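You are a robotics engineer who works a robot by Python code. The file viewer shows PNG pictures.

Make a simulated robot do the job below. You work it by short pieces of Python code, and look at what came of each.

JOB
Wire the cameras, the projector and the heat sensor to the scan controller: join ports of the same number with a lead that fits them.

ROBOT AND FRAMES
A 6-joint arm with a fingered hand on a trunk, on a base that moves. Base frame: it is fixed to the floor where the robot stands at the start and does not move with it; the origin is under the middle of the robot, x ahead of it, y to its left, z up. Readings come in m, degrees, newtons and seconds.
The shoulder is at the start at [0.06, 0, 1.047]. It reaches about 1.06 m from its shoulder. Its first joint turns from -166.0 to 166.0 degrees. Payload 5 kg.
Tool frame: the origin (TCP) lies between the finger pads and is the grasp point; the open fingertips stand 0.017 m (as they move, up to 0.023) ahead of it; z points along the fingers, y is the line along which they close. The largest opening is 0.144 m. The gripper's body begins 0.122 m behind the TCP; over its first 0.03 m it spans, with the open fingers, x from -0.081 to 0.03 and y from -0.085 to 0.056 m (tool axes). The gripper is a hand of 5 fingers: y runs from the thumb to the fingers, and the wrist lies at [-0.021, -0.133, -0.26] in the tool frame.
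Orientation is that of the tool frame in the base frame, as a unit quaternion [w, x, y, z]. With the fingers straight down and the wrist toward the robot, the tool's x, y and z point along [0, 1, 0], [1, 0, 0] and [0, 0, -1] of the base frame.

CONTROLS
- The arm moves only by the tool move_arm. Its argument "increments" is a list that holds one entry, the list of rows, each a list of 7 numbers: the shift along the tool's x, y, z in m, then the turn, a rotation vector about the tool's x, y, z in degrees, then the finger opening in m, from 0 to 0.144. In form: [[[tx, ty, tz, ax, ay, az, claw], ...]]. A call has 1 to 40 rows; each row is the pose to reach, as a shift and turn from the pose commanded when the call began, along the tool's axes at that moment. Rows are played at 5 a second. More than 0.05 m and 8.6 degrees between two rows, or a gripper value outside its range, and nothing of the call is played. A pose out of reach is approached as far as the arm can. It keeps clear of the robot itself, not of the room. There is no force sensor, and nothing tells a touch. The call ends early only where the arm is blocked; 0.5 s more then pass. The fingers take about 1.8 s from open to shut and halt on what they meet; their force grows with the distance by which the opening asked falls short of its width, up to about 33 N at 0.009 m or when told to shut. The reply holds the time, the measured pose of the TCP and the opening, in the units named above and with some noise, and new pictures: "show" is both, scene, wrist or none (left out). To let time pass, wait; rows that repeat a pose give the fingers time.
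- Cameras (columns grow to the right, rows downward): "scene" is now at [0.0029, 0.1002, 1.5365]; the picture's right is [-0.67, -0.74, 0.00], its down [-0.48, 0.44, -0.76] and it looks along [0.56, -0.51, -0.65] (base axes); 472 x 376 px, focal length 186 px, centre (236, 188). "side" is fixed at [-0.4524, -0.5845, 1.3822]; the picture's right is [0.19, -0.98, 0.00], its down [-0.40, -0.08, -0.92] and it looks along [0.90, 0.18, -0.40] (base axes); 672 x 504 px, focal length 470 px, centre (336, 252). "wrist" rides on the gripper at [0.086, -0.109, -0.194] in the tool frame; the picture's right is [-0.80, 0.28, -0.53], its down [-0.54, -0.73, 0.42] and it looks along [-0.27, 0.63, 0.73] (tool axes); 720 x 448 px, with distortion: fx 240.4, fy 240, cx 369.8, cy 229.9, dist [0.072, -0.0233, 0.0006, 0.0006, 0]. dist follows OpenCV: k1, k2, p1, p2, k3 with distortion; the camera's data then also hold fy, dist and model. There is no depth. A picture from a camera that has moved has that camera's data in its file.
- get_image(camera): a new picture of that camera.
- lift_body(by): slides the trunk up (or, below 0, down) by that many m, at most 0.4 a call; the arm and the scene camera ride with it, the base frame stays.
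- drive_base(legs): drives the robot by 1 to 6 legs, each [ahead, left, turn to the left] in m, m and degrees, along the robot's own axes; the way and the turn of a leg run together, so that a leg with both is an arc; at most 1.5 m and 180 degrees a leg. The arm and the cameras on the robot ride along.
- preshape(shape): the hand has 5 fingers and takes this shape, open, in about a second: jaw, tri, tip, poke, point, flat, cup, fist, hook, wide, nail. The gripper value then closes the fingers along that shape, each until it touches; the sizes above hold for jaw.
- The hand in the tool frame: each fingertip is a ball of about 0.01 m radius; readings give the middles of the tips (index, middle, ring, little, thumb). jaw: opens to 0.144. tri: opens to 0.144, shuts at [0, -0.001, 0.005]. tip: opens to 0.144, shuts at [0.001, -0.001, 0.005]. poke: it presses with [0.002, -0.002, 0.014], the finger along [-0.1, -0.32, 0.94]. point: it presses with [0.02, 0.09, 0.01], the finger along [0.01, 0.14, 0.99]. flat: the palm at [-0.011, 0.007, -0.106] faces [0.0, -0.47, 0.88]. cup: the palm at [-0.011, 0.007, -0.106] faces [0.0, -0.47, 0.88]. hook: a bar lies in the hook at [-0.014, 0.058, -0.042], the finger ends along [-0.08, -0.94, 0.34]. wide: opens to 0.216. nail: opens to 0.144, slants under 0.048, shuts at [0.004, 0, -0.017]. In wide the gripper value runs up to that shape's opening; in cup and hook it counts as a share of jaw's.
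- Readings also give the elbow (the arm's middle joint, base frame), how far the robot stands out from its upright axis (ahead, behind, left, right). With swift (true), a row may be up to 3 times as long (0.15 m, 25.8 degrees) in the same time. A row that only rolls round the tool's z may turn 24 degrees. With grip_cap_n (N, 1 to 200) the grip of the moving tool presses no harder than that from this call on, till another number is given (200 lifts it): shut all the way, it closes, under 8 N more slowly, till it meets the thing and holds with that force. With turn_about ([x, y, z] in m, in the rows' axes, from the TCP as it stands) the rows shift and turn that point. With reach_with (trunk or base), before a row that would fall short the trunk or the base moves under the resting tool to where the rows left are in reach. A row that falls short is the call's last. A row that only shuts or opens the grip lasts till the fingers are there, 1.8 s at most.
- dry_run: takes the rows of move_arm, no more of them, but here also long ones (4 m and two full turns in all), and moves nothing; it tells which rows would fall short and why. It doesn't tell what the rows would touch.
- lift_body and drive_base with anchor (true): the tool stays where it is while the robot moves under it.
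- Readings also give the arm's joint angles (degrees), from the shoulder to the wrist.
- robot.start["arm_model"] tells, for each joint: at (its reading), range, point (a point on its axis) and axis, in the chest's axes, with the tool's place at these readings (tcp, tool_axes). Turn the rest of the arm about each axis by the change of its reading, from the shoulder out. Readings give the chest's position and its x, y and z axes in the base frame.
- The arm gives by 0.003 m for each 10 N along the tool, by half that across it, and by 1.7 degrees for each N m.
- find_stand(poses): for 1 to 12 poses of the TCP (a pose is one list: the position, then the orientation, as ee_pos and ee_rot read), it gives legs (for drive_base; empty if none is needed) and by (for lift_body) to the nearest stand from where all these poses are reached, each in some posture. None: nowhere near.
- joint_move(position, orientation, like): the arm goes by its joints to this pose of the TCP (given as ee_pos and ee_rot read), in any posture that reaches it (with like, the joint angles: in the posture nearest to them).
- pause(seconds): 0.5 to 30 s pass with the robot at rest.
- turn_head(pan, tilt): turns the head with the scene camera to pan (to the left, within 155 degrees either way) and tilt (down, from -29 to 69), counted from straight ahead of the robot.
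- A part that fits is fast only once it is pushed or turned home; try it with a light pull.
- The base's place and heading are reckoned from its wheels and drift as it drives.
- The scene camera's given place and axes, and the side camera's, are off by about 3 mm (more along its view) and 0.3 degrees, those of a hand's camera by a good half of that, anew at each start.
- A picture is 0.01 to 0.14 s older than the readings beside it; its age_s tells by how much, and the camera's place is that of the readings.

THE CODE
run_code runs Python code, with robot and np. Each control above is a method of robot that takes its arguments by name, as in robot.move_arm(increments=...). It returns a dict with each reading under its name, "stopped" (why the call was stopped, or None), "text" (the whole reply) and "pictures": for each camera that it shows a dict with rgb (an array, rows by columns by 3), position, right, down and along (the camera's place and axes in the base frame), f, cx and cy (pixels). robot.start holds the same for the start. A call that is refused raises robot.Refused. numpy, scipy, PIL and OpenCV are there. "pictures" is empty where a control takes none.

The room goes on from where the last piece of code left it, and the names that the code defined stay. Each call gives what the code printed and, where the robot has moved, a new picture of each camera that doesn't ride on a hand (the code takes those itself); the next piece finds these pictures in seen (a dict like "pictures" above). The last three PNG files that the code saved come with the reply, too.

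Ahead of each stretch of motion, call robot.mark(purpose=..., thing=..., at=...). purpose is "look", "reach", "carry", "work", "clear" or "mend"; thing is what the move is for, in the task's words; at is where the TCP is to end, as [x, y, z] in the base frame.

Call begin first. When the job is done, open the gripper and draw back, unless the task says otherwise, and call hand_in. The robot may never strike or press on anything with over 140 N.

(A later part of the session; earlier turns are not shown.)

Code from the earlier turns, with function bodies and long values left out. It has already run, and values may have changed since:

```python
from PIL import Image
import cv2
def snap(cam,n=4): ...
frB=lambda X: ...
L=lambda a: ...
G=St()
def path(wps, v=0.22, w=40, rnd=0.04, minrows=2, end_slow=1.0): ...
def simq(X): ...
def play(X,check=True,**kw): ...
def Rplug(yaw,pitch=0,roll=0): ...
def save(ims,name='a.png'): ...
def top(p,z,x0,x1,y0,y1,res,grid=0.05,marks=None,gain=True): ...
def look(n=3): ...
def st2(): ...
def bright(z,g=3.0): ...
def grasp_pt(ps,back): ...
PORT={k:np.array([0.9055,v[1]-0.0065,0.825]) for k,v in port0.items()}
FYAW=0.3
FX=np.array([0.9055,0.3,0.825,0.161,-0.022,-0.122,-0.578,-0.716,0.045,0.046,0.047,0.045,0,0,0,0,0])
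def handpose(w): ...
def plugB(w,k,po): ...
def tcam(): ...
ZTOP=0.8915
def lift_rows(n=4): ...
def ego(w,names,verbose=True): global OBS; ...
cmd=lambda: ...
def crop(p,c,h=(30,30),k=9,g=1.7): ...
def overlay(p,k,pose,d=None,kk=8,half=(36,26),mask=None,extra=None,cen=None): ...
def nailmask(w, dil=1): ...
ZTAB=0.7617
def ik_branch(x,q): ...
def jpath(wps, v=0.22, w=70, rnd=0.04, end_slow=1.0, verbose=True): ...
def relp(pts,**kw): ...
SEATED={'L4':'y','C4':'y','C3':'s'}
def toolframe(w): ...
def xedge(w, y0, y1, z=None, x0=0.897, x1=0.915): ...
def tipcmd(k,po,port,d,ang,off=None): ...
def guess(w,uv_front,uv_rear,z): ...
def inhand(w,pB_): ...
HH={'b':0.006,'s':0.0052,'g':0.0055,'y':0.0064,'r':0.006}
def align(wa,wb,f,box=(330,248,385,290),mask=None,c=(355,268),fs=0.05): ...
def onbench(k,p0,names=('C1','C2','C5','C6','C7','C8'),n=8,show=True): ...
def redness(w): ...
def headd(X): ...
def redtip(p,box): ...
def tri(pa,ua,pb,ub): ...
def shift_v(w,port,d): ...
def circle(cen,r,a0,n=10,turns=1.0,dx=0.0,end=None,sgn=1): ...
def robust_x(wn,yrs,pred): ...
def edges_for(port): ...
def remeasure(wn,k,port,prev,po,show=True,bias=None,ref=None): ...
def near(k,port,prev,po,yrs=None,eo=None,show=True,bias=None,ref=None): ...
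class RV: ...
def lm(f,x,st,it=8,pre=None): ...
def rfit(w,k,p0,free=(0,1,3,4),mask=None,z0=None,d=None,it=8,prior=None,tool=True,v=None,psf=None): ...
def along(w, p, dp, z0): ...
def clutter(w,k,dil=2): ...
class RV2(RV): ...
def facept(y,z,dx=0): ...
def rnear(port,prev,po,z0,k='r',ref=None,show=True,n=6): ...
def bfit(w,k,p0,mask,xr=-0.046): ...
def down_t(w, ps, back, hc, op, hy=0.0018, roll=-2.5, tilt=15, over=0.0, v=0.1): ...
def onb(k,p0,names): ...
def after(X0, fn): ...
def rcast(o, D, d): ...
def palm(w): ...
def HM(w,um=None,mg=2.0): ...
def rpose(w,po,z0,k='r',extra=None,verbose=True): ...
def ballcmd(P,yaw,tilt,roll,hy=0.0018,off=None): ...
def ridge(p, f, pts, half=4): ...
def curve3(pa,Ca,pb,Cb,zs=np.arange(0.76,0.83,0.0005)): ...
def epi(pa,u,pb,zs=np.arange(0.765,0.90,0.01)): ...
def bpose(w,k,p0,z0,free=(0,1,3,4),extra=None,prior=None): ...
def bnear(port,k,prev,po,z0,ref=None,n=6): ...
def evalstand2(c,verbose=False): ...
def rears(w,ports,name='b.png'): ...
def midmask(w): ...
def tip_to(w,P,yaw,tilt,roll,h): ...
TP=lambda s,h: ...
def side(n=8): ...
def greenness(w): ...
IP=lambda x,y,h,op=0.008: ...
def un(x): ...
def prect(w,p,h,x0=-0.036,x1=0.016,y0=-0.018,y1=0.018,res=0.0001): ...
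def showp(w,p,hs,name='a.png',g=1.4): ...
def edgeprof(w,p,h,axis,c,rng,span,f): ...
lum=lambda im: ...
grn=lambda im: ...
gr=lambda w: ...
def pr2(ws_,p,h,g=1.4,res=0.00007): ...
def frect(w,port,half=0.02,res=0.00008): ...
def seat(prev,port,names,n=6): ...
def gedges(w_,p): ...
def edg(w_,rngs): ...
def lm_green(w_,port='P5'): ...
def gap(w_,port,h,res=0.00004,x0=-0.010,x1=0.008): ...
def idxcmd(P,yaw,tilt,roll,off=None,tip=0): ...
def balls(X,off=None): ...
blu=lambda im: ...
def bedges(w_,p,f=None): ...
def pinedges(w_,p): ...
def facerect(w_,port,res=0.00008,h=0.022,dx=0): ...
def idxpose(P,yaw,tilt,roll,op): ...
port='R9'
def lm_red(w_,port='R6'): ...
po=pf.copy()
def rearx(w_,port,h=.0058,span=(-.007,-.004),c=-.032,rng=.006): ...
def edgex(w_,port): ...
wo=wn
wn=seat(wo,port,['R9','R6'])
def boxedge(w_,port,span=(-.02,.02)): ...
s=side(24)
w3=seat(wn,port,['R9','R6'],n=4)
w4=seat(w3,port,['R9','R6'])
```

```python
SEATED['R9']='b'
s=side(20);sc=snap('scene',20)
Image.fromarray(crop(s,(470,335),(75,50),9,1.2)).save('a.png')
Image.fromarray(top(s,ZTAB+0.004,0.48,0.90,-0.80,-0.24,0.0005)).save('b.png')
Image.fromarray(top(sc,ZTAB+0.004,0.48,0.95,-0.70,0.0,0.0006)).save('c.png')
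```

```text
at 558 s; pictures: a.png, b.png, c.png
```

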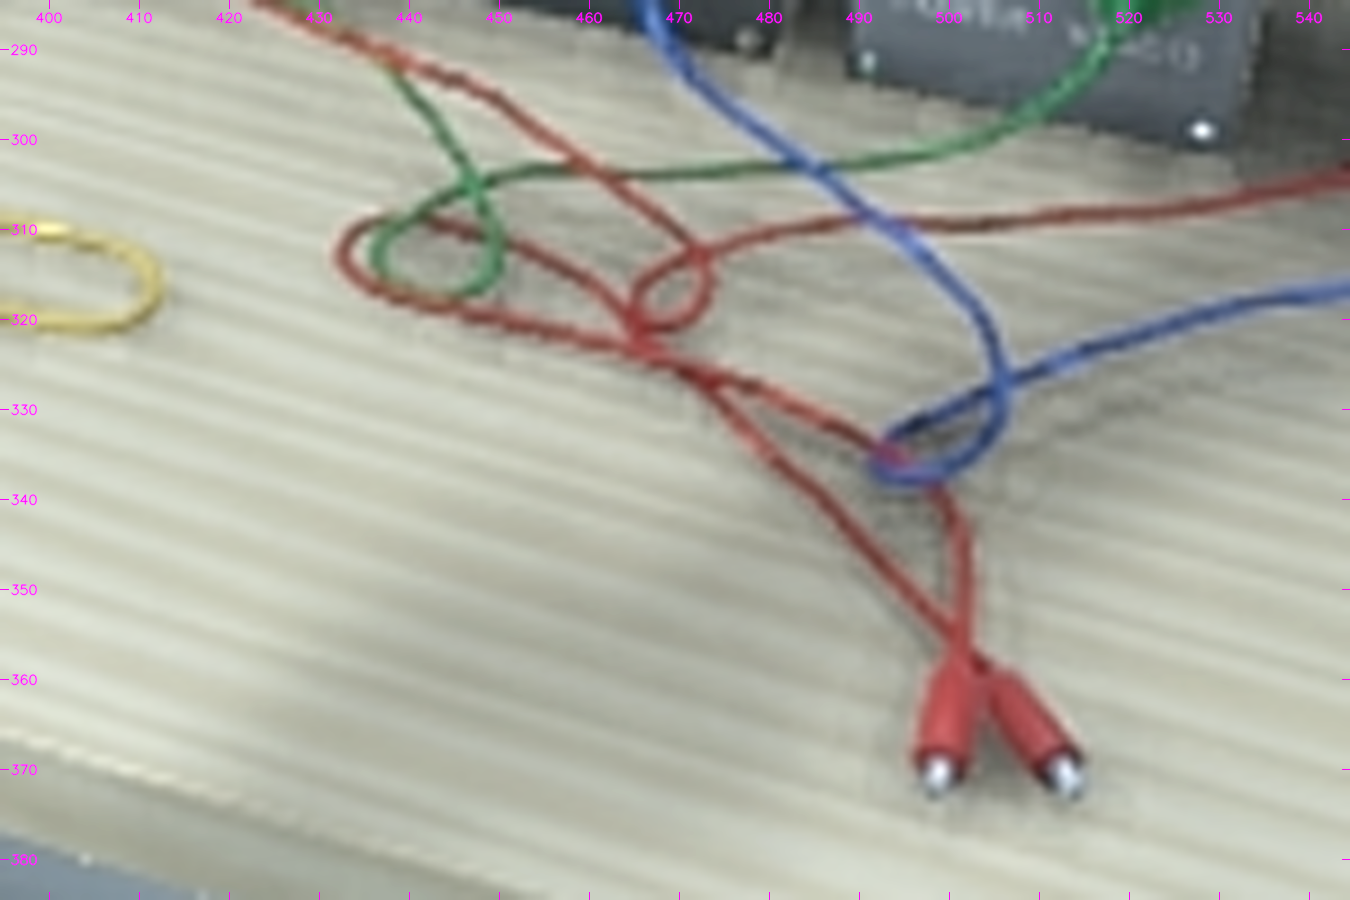

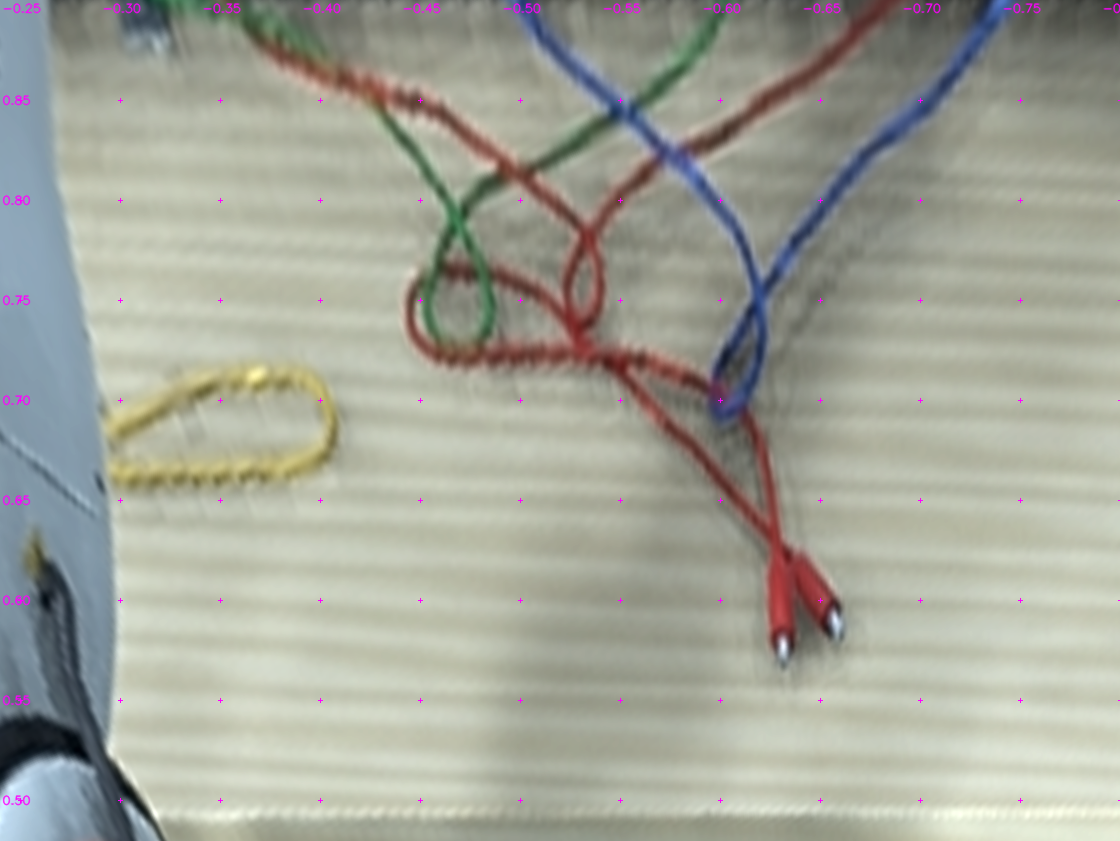

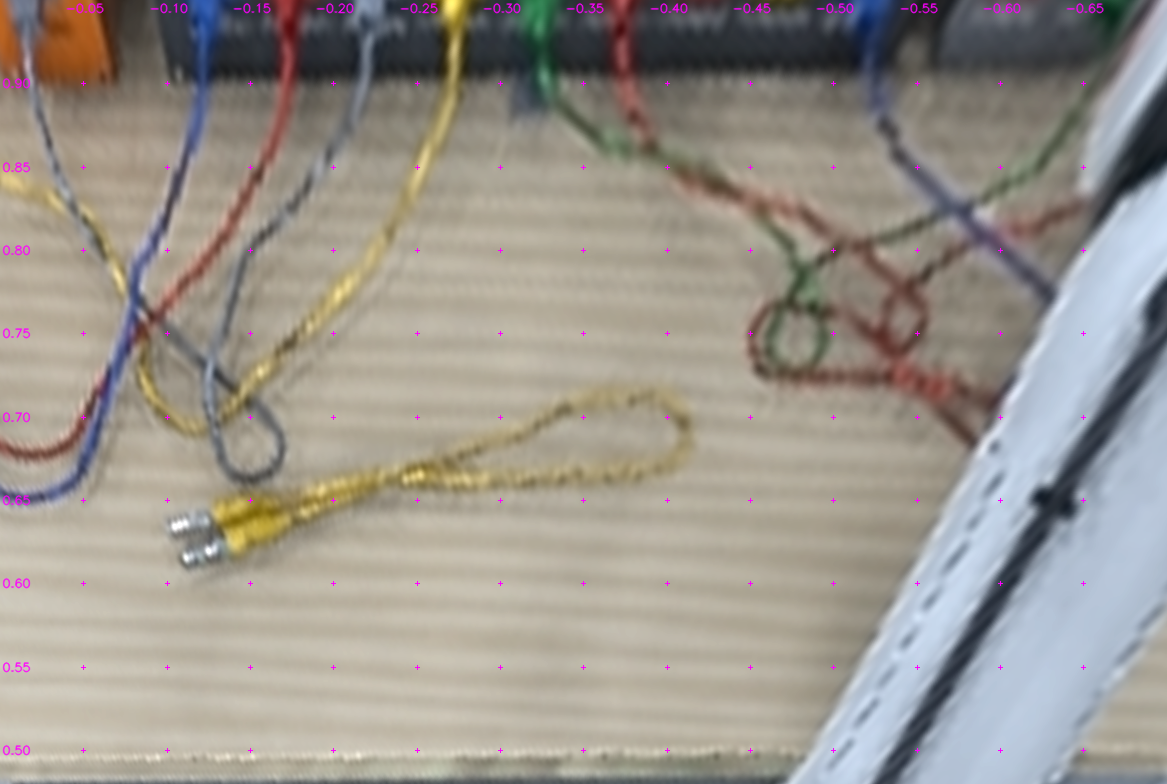

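```python
zz=ZTAB+0.0062
for nm,f_,r_ in (('RA',(499,369.2),(500.3,359.5)),('RB',(512.2,369),(505.8,361))): print(nm,guess(s,f_,r_,zz))
q0=np.array([20,29,0,93,-37,110,150.])
for yw in (-125,-140,-150,-160,-170,-180):
    for tl in (13,8):
        try: print(yw,tl,ik_branch(np.r_[0.60,-0.64,0.757,yw,tl,0],q0).round())
        except Exception as e: print(yw,tl,'no')
print('positive side')
q=G.q.copy()
for yw in (0,30,60,90,113,140,160,180,200):
    try: q=ik_branch(np.r_[0.60,-0.64,0.757,yw,13,0],q);print(yw,q.round())
    except Exception as e: print(yw,'no')
```

```text
RA [   0.5776   -0.6313 -175.1497]
RB [   0.5906   -0.6555 -143.9389]
-125 13 [ 28.  37.   0.  87. -45. 115. 154.]
-125 8 [ 30.  36.   0.  88. -42. 115. 150.]
-140 13 [ 32.  39.   0.  84. -39. 118. 162.]
-140 8 [ 34.  38.   0.  86. -35. 116. 159.]
-150 13 [ 34.  40.   0.  83. -34. 118. 169.]
-150 8 [ 36.  38.   0.  85. -30. 115. 166.]
-160 13 no
-160 8 no
-170 13 no
-170 8 no
-180 13 no
-180 8 no
positive side
0 [ 26.   0.   0. 141. -80.  34. 121.]
30 [ 40.  -2.   0. 143. -97.   3. 120.]
60 [ 51.   4.   0. 136.  66.  28. -90.]
90 [  55.   14.    0.  123.   43.   53. -108.]
113 [  54.   22.    0.  111.   27.   70. -122.]
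140 [  50.   30.    0.   99.    9.   89. -139.]
160 [  46.   35.    0.   91.   -4.  101. -154.]
180 [  42.   38.    0.   85.  -17.  111. -169.]
200 no
at 558 s; pictures: none, as the robot has not moved
```

```python
OFF=np.array([0.0025,-0.001,0.0003])
t=idxpose([0.588,-0.6445,ZTAB+0.040],-130,13,0,0.026);c=cmd()
a=c.copy();a[:3]+=[-0.004,0,0.012];b=c.copy();b[:3]+=[-0.035,0.003,0.032];b[3]=-12
m=np.r_[0.70,-0.71,0.83,-75,12,2]
X0=np.array([np.r_[c+[0,0,0.001,0,0,0],0.016],np.r_[c+[0,0,0.003,0,0,0],0.019],np.r_[a,0.021]])
X=after(X0,lambda:jpath([[*b,0.024],[*m,0.026],t],v=0.2,rnd=0.04))
robot.mark(purpose='clear',thing='blue lead (9): let go at camera port 9',at=L(frB(a[:3])))
play(X[:3],grip_cap_n=5)
robot.mark(purpose='reach',thing='red lead (7): first plug',at=L(frB(t[:3])))
play(X[3:])
w=look(8);w['corr']=np.zeros(6);st2()
Image.fromarray(crop(w,(350,275),(70,55),8,1.4)).save('a.png')
Image.fromarray(top(w,ZTAB+0.006,0.53,0.78,-0.74,-0.49,0.00025,grid=0.02)).save('c.png')
```

```text
rows 24 max turn 7.2 tilt 8.0 13.0 roll 0.0 7.0 {'err': np.float64(0.0), 'smin': np.float64(0.079), 'dq': array([1., 2., 0., 1., 2., 3., 4.]), 'q': array([ 31.,  38.,   0.,  82., -47., 123., 152.]), 'lo': array([ 23.,  35.,   0.,  66., -62.,  66.,  67.]), 'hi': array([ 31.,  42.,   0.,  82., -47., 123., 152.])}
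t 564.0 tcp [ 0.6076 -0.6601  0.7852] [-129.82   13.16   -0.21] dev mm [ 4.1 -1.6  0.4] [ 0.18  0.16 -0.21] open 0.0254 tips [  3.7  23.1 -16.8   3.5 -23.6 -18.3]
at 564 s; pictures: scene, side, a.png, c.png
```

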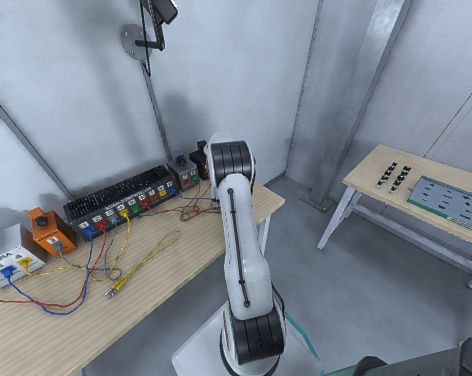

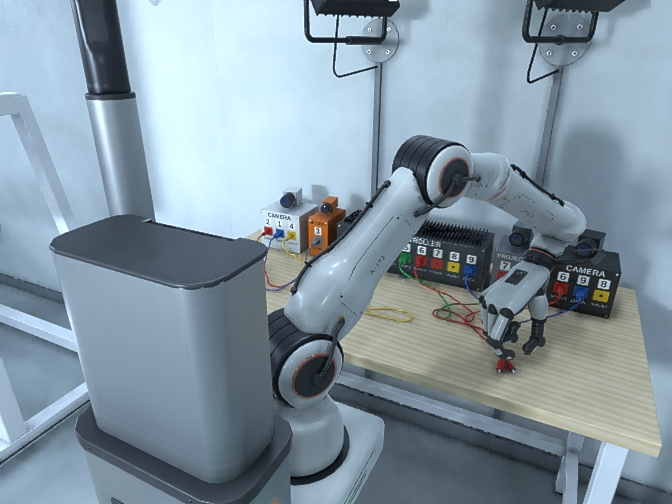

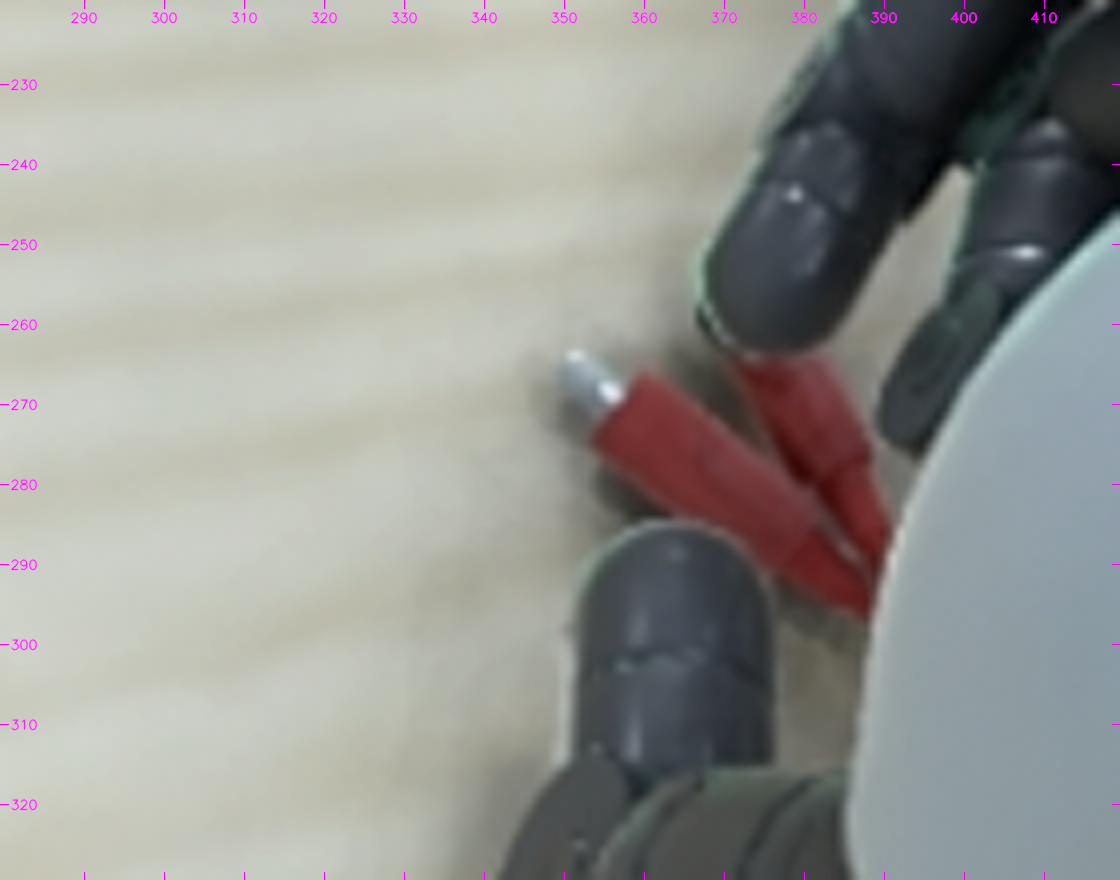

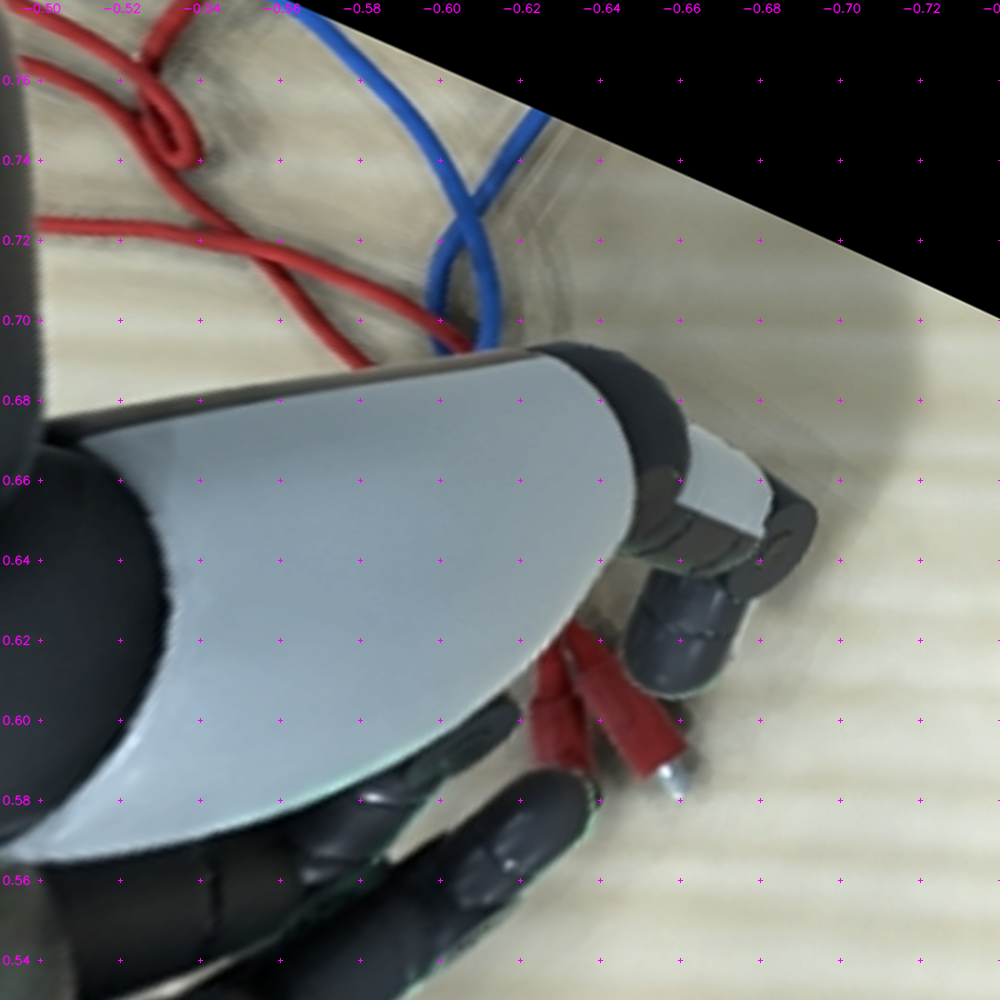

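```python
mk=nailmask(w,2);cv2m=np.zeros((448,720),np.uint8);cv2.fillPoly(cv2m,[np.array([[366,258],[379,278],[392,293],[400,270],[390,250]])],1);mk=mk|(cv2m>0)
pB,rm=bfit(w,'r',np.r_[0.590,-0.656,ZTAB+HH['r'],-145,0,0],mk);print(pB,rm)
OFF=handpose(w)[0]-G.cp;print(OFF)
Q=pB[:2]-0.0395*Rplug(pB[3])[:2,0];print(Q)
pol=lambda r_,a_:Q+r_*np.array([np.cos(np.radians(a_)),np.sin(np.radians(a_))])
a0=pB[3]-18.3;print(pol(0.046,a0))
W=[idxpose([*pol(r_,a_),ZTAB+h_],yw,13,0.5,op) for r_,a_,h_,yw,op in ((0.047,a0,0.024,-130,0.026),(0.0465,a0,0.0118,-130,0.026),(0.043,a0+10,0.0108,-127,0.026),(0.041,a0+20,0.0105,-123,0.026),(0.040,-136.5,0.0105,-120,0.026))]
X=path(W,v=0.04,rnd=0.004);print(simq(X),len(X))
robot.mark(purpose='reach',thing='red lead (7): first plug',at=L(frB(W[-1][:3])))
play(X,grip_cap_n=10);w=look(8);w['corr']=np.zeros(6);st2()
o,R=handpose(w);ib=o+R@(G.tips[0]*[1,-1,-1]);print('index now',ib-[0,0,ZTAB],'thumb',o+R@(G.tips[1]*[1,-1,-1])-[0,0,ZTAB])
Image.fromarray(crop(w,(370,275),(60,45),9,1.4)).save('a.png')
Image.fromarray(top(w,ZTAB+0.006,0.55,0.67,-0.71,-0.59,0.00013,grid=0.01,marks=[ib])).save('c.png')
```

```text
[   0.5893   -0.656     0.768  -145.3419    0.        0.    ] (9.02, 2.55)
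[ 0.0029 -0.0014 -0.0003]
[ 0.6218 -0.6335]
[ 0.5777 -0.6465]
{'err': np.float64(0.0001), 'smin': np.float64(0.087), 'dq': array([1., 1., 0., 2., 2., 2., 2.]), 'q': array([ 29.,  39.,   0.,  83., -49., 116., 149.]), 'lo': array([ 29.,  37.,   0.,  80., -49., 116., 149.]), 'hi': array([ 31.,  39.,   0.,  85., -44., 124., 155.])} 10
t 566.4 tcp [ 0.6156 -0.6737  0.7567] [-119.44   12.89    0.3 ] dev mm [ 5.2 -2.3  0.5] [ 0.56 -0.11 -0.2 ] open 0.0249 tips [  3.7  23.1 -16.8   3.5 -23.6 -18.3]
index now [ 0.5942 -0.6621  0.0113] thumb [ 0.6351 -0.6846  0.013 ]
at 566 s; pictures: scene, side, a.png, c.png
```

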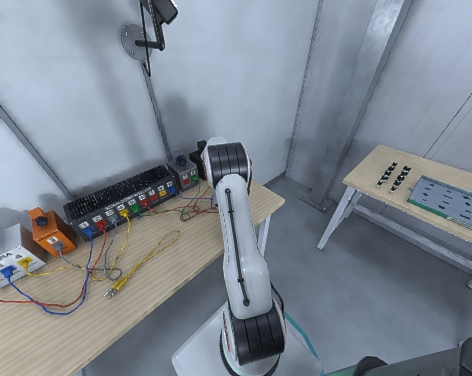

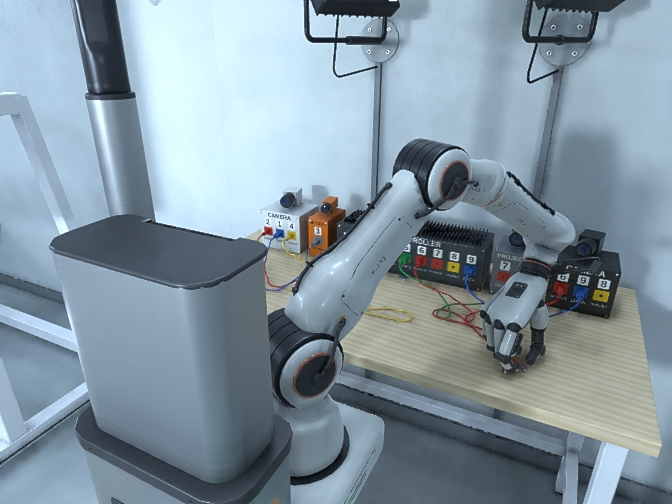

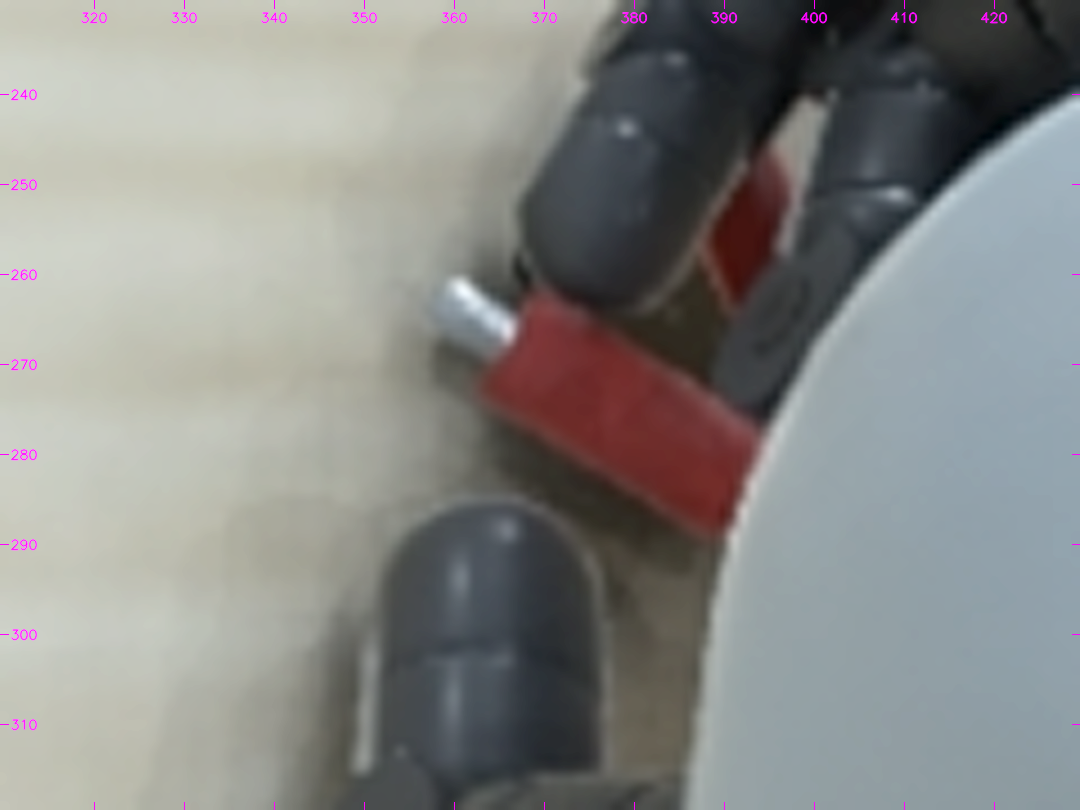

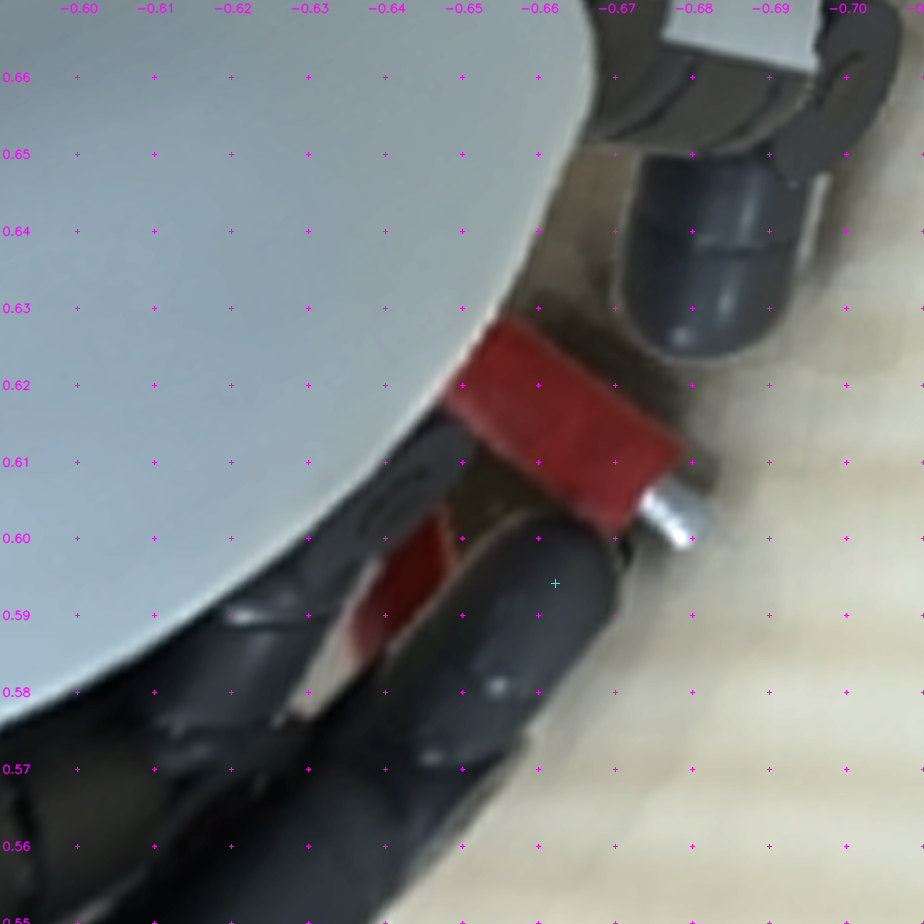

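```python
mk=nailmask(w,2)|HM(w);mk[240:280,386:400]=True
pB,rm=bfit(w,'r',np.r_[0.606,-0.674,ZTAB+HH['r'],-126,0,0],mk);print(pB,rm)
OFF=handpose(w)[0]-G.cp;OFF=(OFF+[0.002,-0.001,0.0])/2;print(OFF)
g=grasp_pt(pB,0.0178);lf=Rplug(pB[3])[:,1];fw=Rplug(pB[3])[:,0]
W=[idxpose([*(g[:2]-lf[:2]*s_+fw[:2]*f_),ZTAB+h_],yw,13,0.8,op) for s_,f_,h_,yw,op in ((0.0165,0.011,0.011,-121,0.025),(0.016,0.0,0.0105,-124,0.021))]
X=path(W,v=0.035,rnd=0.004);print(simq(X),len(X))
robot.mark(purpose='reach',thing='red lead (7): first plug',at=L(frB(W[-1][:3])))
play(X);w=look(8);w['corr']=np.zeros(6);st2()
o,R=handpose(w);ib=o+R@(G.tips[0]*[1,-1,-1]);print('index now',ib-[0,0,ZTAB],'thumb',o+R@(G.tips[1]*[1,-1,-1])-[0,0,ZTAB])
mk=nailmask(w,2)|HM(w);mk[235:266,378:402]=True
p2,rm=bfit(w,'r',pB,mk);print(p2,rm,inhand(w,p2))
save([overlay(w,'r',p2,kk=10,mask=mk),crop(w,(365,268),(36,26),10,1.5)],'a.png')
```

```text
[   0.6062   -0.6743    0.768  -127.1816    0.        0.    ] (8.09, 1.29)
[ 0.003  -0.0016 -0.0001]
{'err': np.float64(0.0001), 'smin': np.float64(0.088), 'dq': array([0., 1., 0., 1., 1., 1., 1.]), 'q': array([ 29.,  40.,   0.,  82., -47., 117., 152.]), 'lo': array([ 29.,  40.,   0.,  82., -50., 116., 148.]), 'hi': array([ 29.,  40.,   0.,  83., -47., 117., 152.])} 5
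t 567.9 tcp [ 0.6222 -0.6616  0.7578] [-123.68   12.87    0.65] dev mm [ 3.4 -1.   1.7] [ 0.32 -0.13 -0.15] open 0.0194 tips [  4.3  20.8 -16.4   3.3 -22.5 -17.7]
index now [ 0.6032 -0.6503  0.0121] thumb [ 0.6399 -0.6733  0.0136]
[   0.6055   -0.6729    0.768  -131.23      0.        0.    ] (7.01, 1.62) [  0.0201  -0.0064   0.0067  -7.6899 -12.7395  -2.335 ]
at 568 s; pictures: scene, side, a.png
```

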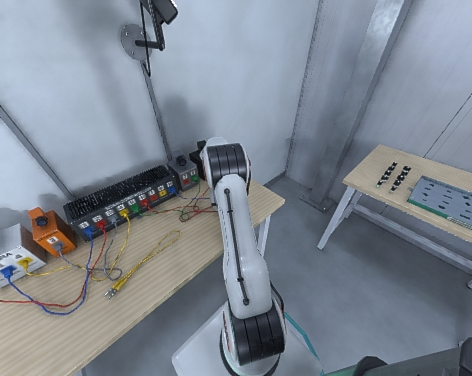

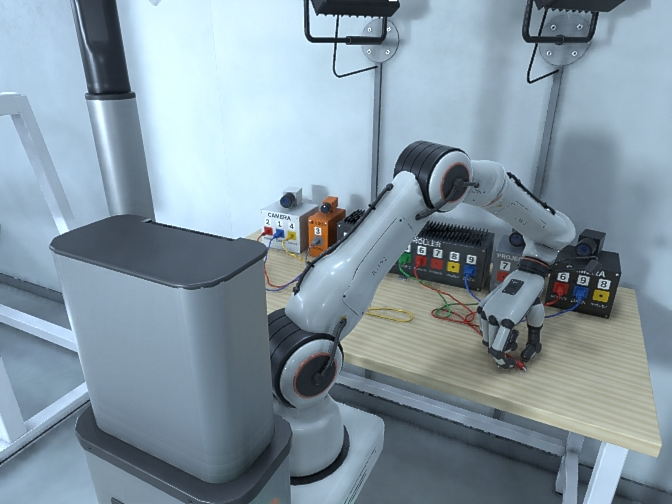

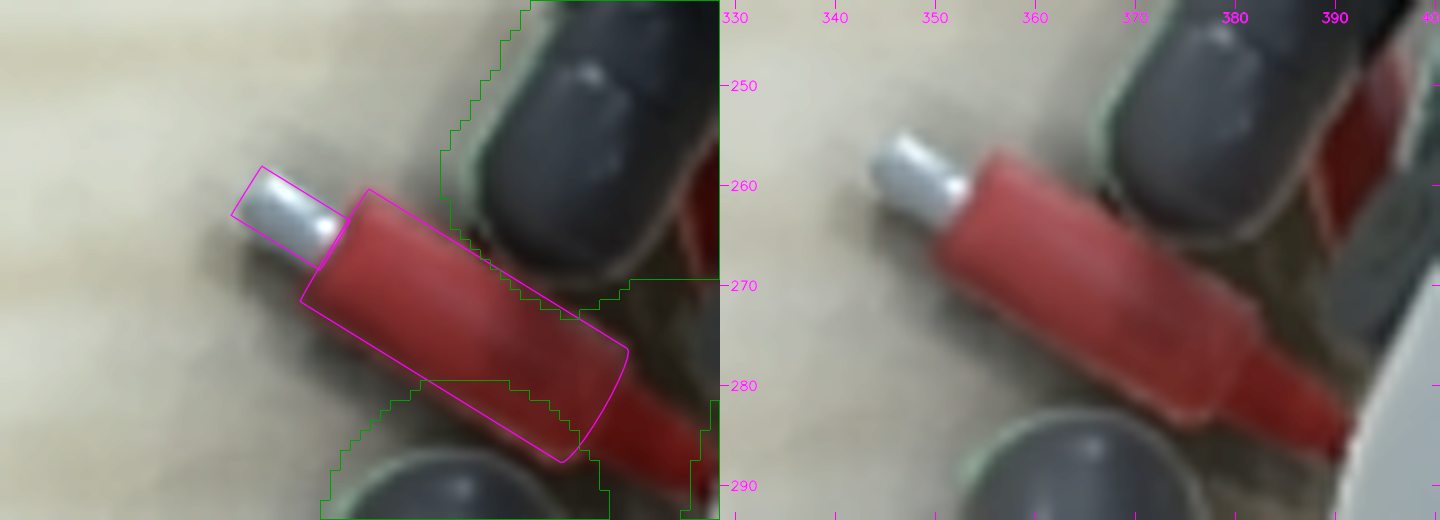

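```python
c=cmd();c[2]-=0.0014
play([np.r_[c,0.019],np.r_[c,0.0]],grip_cap_n=5);play([np.r_[c,0.0]],grip_cap_n=16)
w=look(10);w['corr']=np.zeros(6);st2()
o,R=handpose(w);print('index now',o+R@(G.tips[0]*[1,-1,-1])-[0,0,ZTAB],'thumb',o+R@(G.tips[1]*[1,-1,-1])-[0,0,ZTAB])
mk=nailmask(w,2)|HM(w);mk[235:266,378:402]=True
p0=p2.copy();p0[:3]+=0.006*Rplug(p2[3])[:,1];p0[3]=-124
p3,rm=bfit(w,'r',p0,mk);ph=inhand(w,p3);Rp=Rplug(*ph[3:]);Z0=ph[2]-(ph[0]-0.004)*Rp[2,0]/Rp[0,0];print(p3,rm,ph,Z0)
ex=np.zeros((448,720),bool);ex[235:266,378:402]=True
po,pc=rpose(w,ph,Z0,extra=ex)
save([overlay(w,'r',p3,kk=10,mask=mk),crop(w,(365,268),(36,26),10,1.5)],'a.png');wg=w
```

```text
t 570.8 tcp [ 0.6238 -0.6619  0.7556] [-123.64   12.72    0.75] dev mm [ 5.  -1.3  0.9] [ 0.36 -0.28 -0.05] open 0.0061 tips [  5.1  12.6 -15.5   2.9 -12.8 -17.9]
index now [ 0.611  -0.656   0.0093] thumb [ 0.6336 -0.6678  0.0114]
[   0.6128   -0.6777    0.768  -125.4562    0.        0.    ] (6.55, 1.42) [  0.0211   0.0009   0.0087  -1.8148 -12.7512  -1.1224] 0.012529868497451073
in hand [21.01  0.93  8.68] [ -1.7 -12.8] colour pitch -12.2 +- 0.7 (6.53, 1.51)
at 571 s; pictures: scene, side, a.png
```

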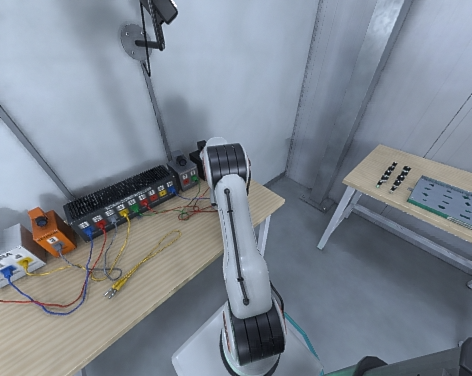

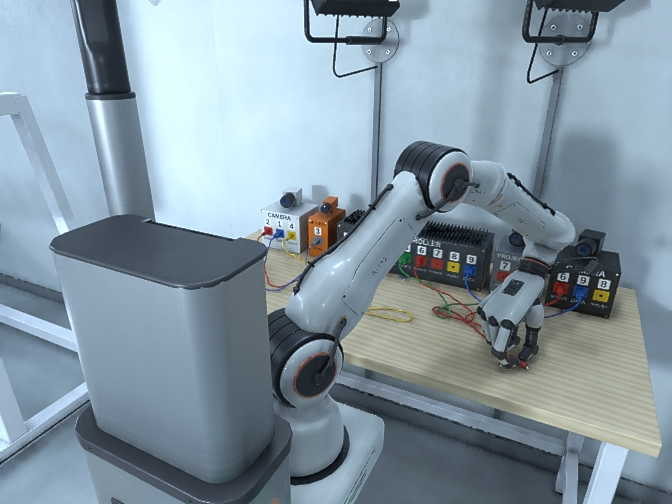

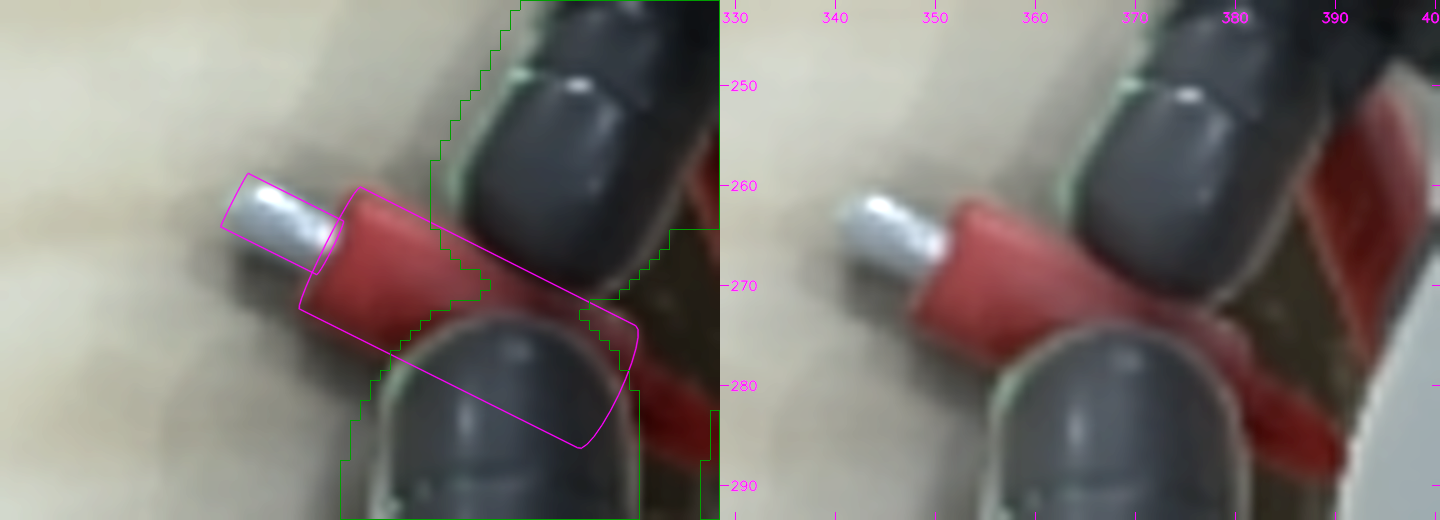

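```python
port='P7';Z0=0.0126;po[5]=7;OFF=np.array([0.0035,-0.0008,0.0])
t=tipcmd('r',po,port,(-70,0,5),(0,0,0));print(t)
m1=np.r_[0.645,-0.685,0.795,-100,13,0];m2=np.r_[0.725,-0.66,0.826,-48,13,-3]
X=after(np.array(lift_rows(2)),lambda:jpath([[*m1,0.0],[*m2,0.0],[*t,0.0]],v=0.14,rnd=0.05))
robot.mark(purpose='carry',thing='red lead (7): plug to projector port 7',at=L(frB(t[:3])))
play(X);ws=look(10);ego(ws,['C7','C8','P7','R8']);st2()
align(wg,ws,redness,mask=nailmask(ws,2)|HM(ws),box=(342,252,385,290))
p1,pc=rpose(ws,po,Z0);print((plugB(ws,'r',p1)[0]-PORT[port])*1000,plugB(ws,'r',p1)[1],lm_green(ws))
s=side(12);Image.fromarray(crop(s,(490,325),(90,60),8,1.25)).save('b.png')
Image.fromarray(bright(ws['rgb'],1.3)).resize((1440,896),Image.BICUBIC).save('c.png')
save(pr2([wg,ws],p1,0.0),'a.png')
```

```text
[ 0.8079 -0.5834  0.8127  1.8948 12.4385 -7.4783]
rows 23 max turn 7.2 tilt 12.0 13.0 roll -7.0 1.0 {'err': np.float64(0.0), 'smin': np.float64(0.086), 'dq': array([2., 1., 0., 2., 2., 4., 4.]), 'q': array([  6.,  20.,   0., 108., -76.,  58., 110.]), 'lo': array([  6.,  20.,   0.,  81., -76.,  58., 110.]), 'hi': array([ 29.,  39.,   0., 108., -48., 120., 150.])}
resid [('P7', [-0.0, 0.0], 0.12), ('R8', [0.06, -0.09], 0.38)]
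corr mm [-0.22 -0.1   0.47] [-0.018  0.001 -0.011] face [0.9068 0.2976 0.8205] [45.1  46.01 48.14 45.03]
t 576.4 tcp [ 0.8118 -0.583   0.8126] [ 2.21 12.39 -7.26] dev mm [ 3.9  0.4 -0.1] [ 0.31 -0.05  0.22] open 0.0051 tips [  4.2  12.8 -16.1   4.  -13.2 -18.3]
shift [-1.21 -0.99] turn 1.28
in hand [21.88  0.66  8.54] [ -4.  -12.8] colour pitch -7.1 +- 0.6 (6.17, 2.63)
[-68.3168  -1.0566   4.9629] [-1.7891  0.1739  0.573 ] (10.94, -8.59, 1.17, -30.87, array([-61.3, 180. , 185.5]))
at 576 s; pictures: scene, side, b.png, c.png, a.png
```

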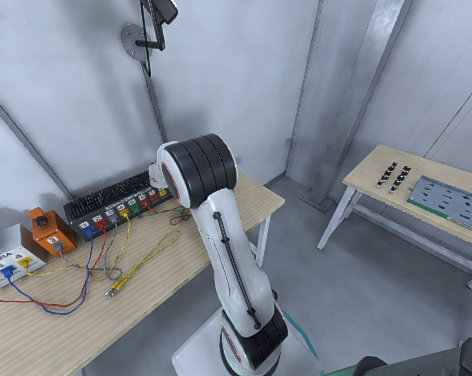

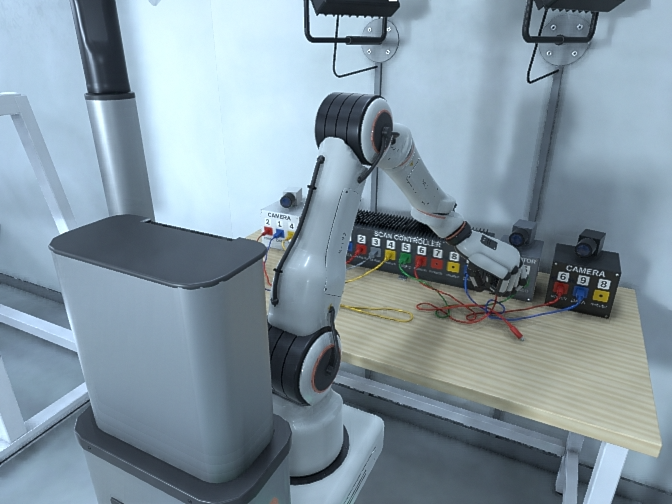

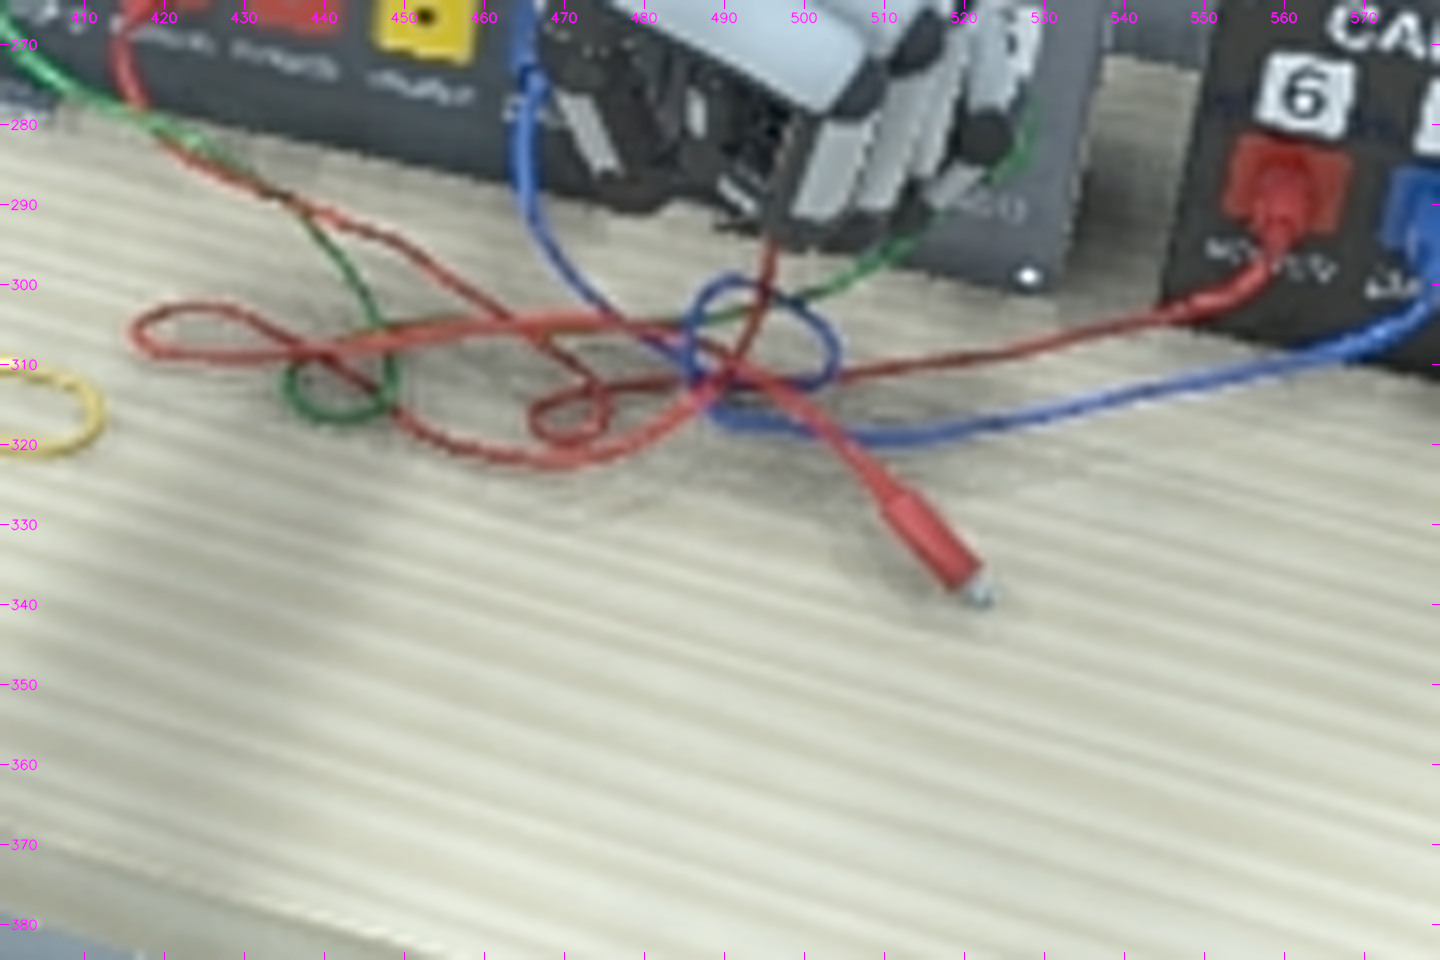

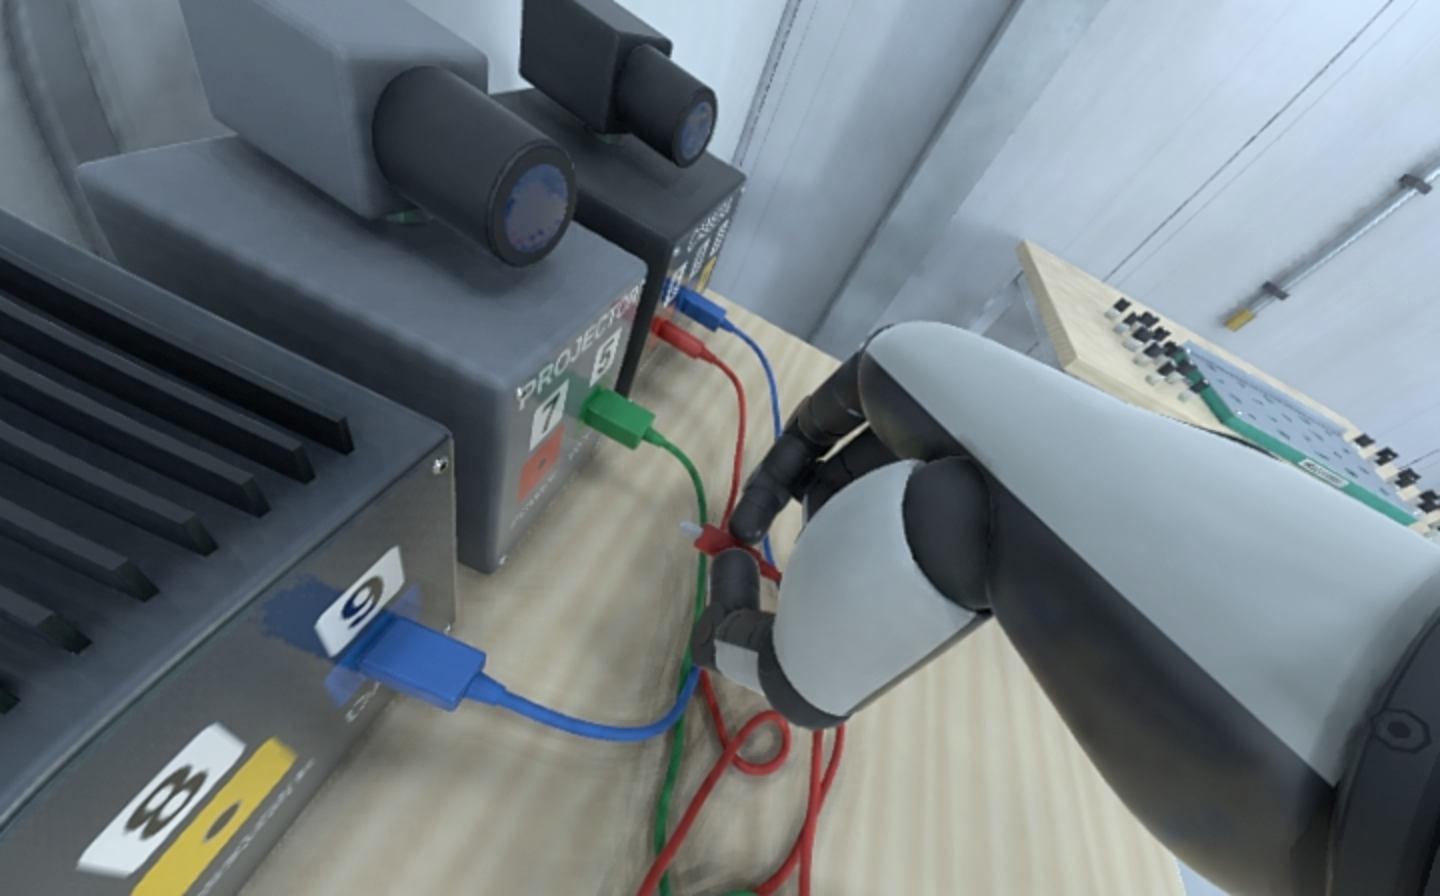

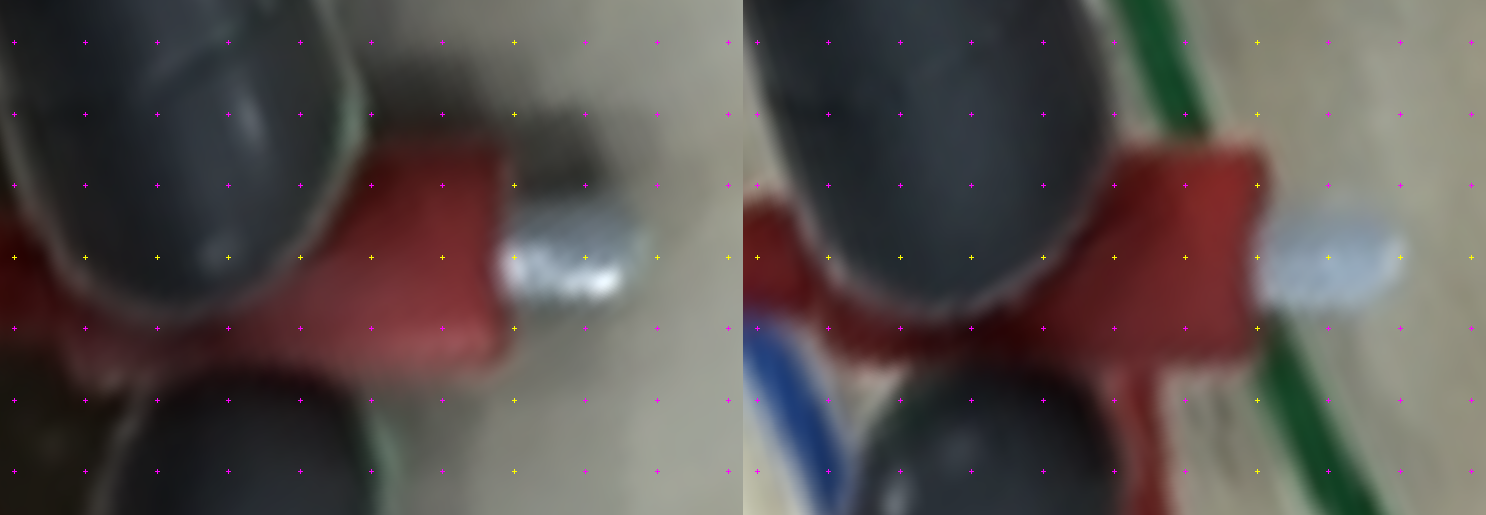

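```python
m=np.zeros((448,720),np.uint8);cv2.fillPoly(m,[np.array([[358,263],[366,268],[372,250],[360,245]])],1);ex=m>0
p1,pc=rpose(ws,p1,Z0,extra=ex);p1,pc=rpose(ws,p1,Z0,extra=ex)
q=toolframe(ws);save([overlay(q,'r',p1,kk=11,half=(32,24),mask=HM(ws,366)|clutter(ws,'r')|ex),crop(ws,(364,272),(32,24),11,1.8)],'a.png')
def redges(w_,p):
    q=toolframe(w_);red=lambda im:(im[...,0]-im[...,1])/(im.sum(2)/3+10)*100
    for f in (lum,red):
        e=lambda *a:edgeprof(q,p,*a,f)[0]
        print(dict(L=e(0,'y',.0073,.002,(-.0035,-.001)),Rf=e(0,'y',-.0073,.002,(-.005,-.001)),Rr=e(0,'y',-.0073,.002,(-.028,-.026)),FL=e(0,'x',0,.002,(.005,.0065)),FM=e(0,'x',0,.002,(-.002,.001)),FR=e(0,'x',0,.002,(-.0065,-.005))))
redges(wg,p1);redges(ws,p1);save([facerect(ws,'P7')],'b.png')
```

```text
in hand [22.03  0.66  8.51] [ -4.1 -12.8] colour pitch -8.8 +- 0.6 (5.3, 1.72)
in hand [22.04  0.65  8.51] [ -4.1 -12.8] colour pitch -7.5 +- 0.5 (5.06, 1.71)
{'L': 7.87, 'Rf': -7.74, 'Rr': -9.21, 'FL': -1.3, 'FM': -1.09, 'FR': -0.32}
{'L': 7.82, 'Rf': -7.75, 'Rr': -7.72, 'FL': -1.3, 'FM': -1.71, 'FR': -0.58}
{'L': 7.64, 'Rf': -7.59, 'Rr': -7.66, 'FL': 0.72, 'FM': -0.4, 'FR': 2.27}
{'L': 7.31, 'Rf': -7.17, 'Rr': -7.04, 'FL': 0.13, 'FM': -0.95, 'FR': -0.02}
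at 576 s; pictures: a.png, b.png
```

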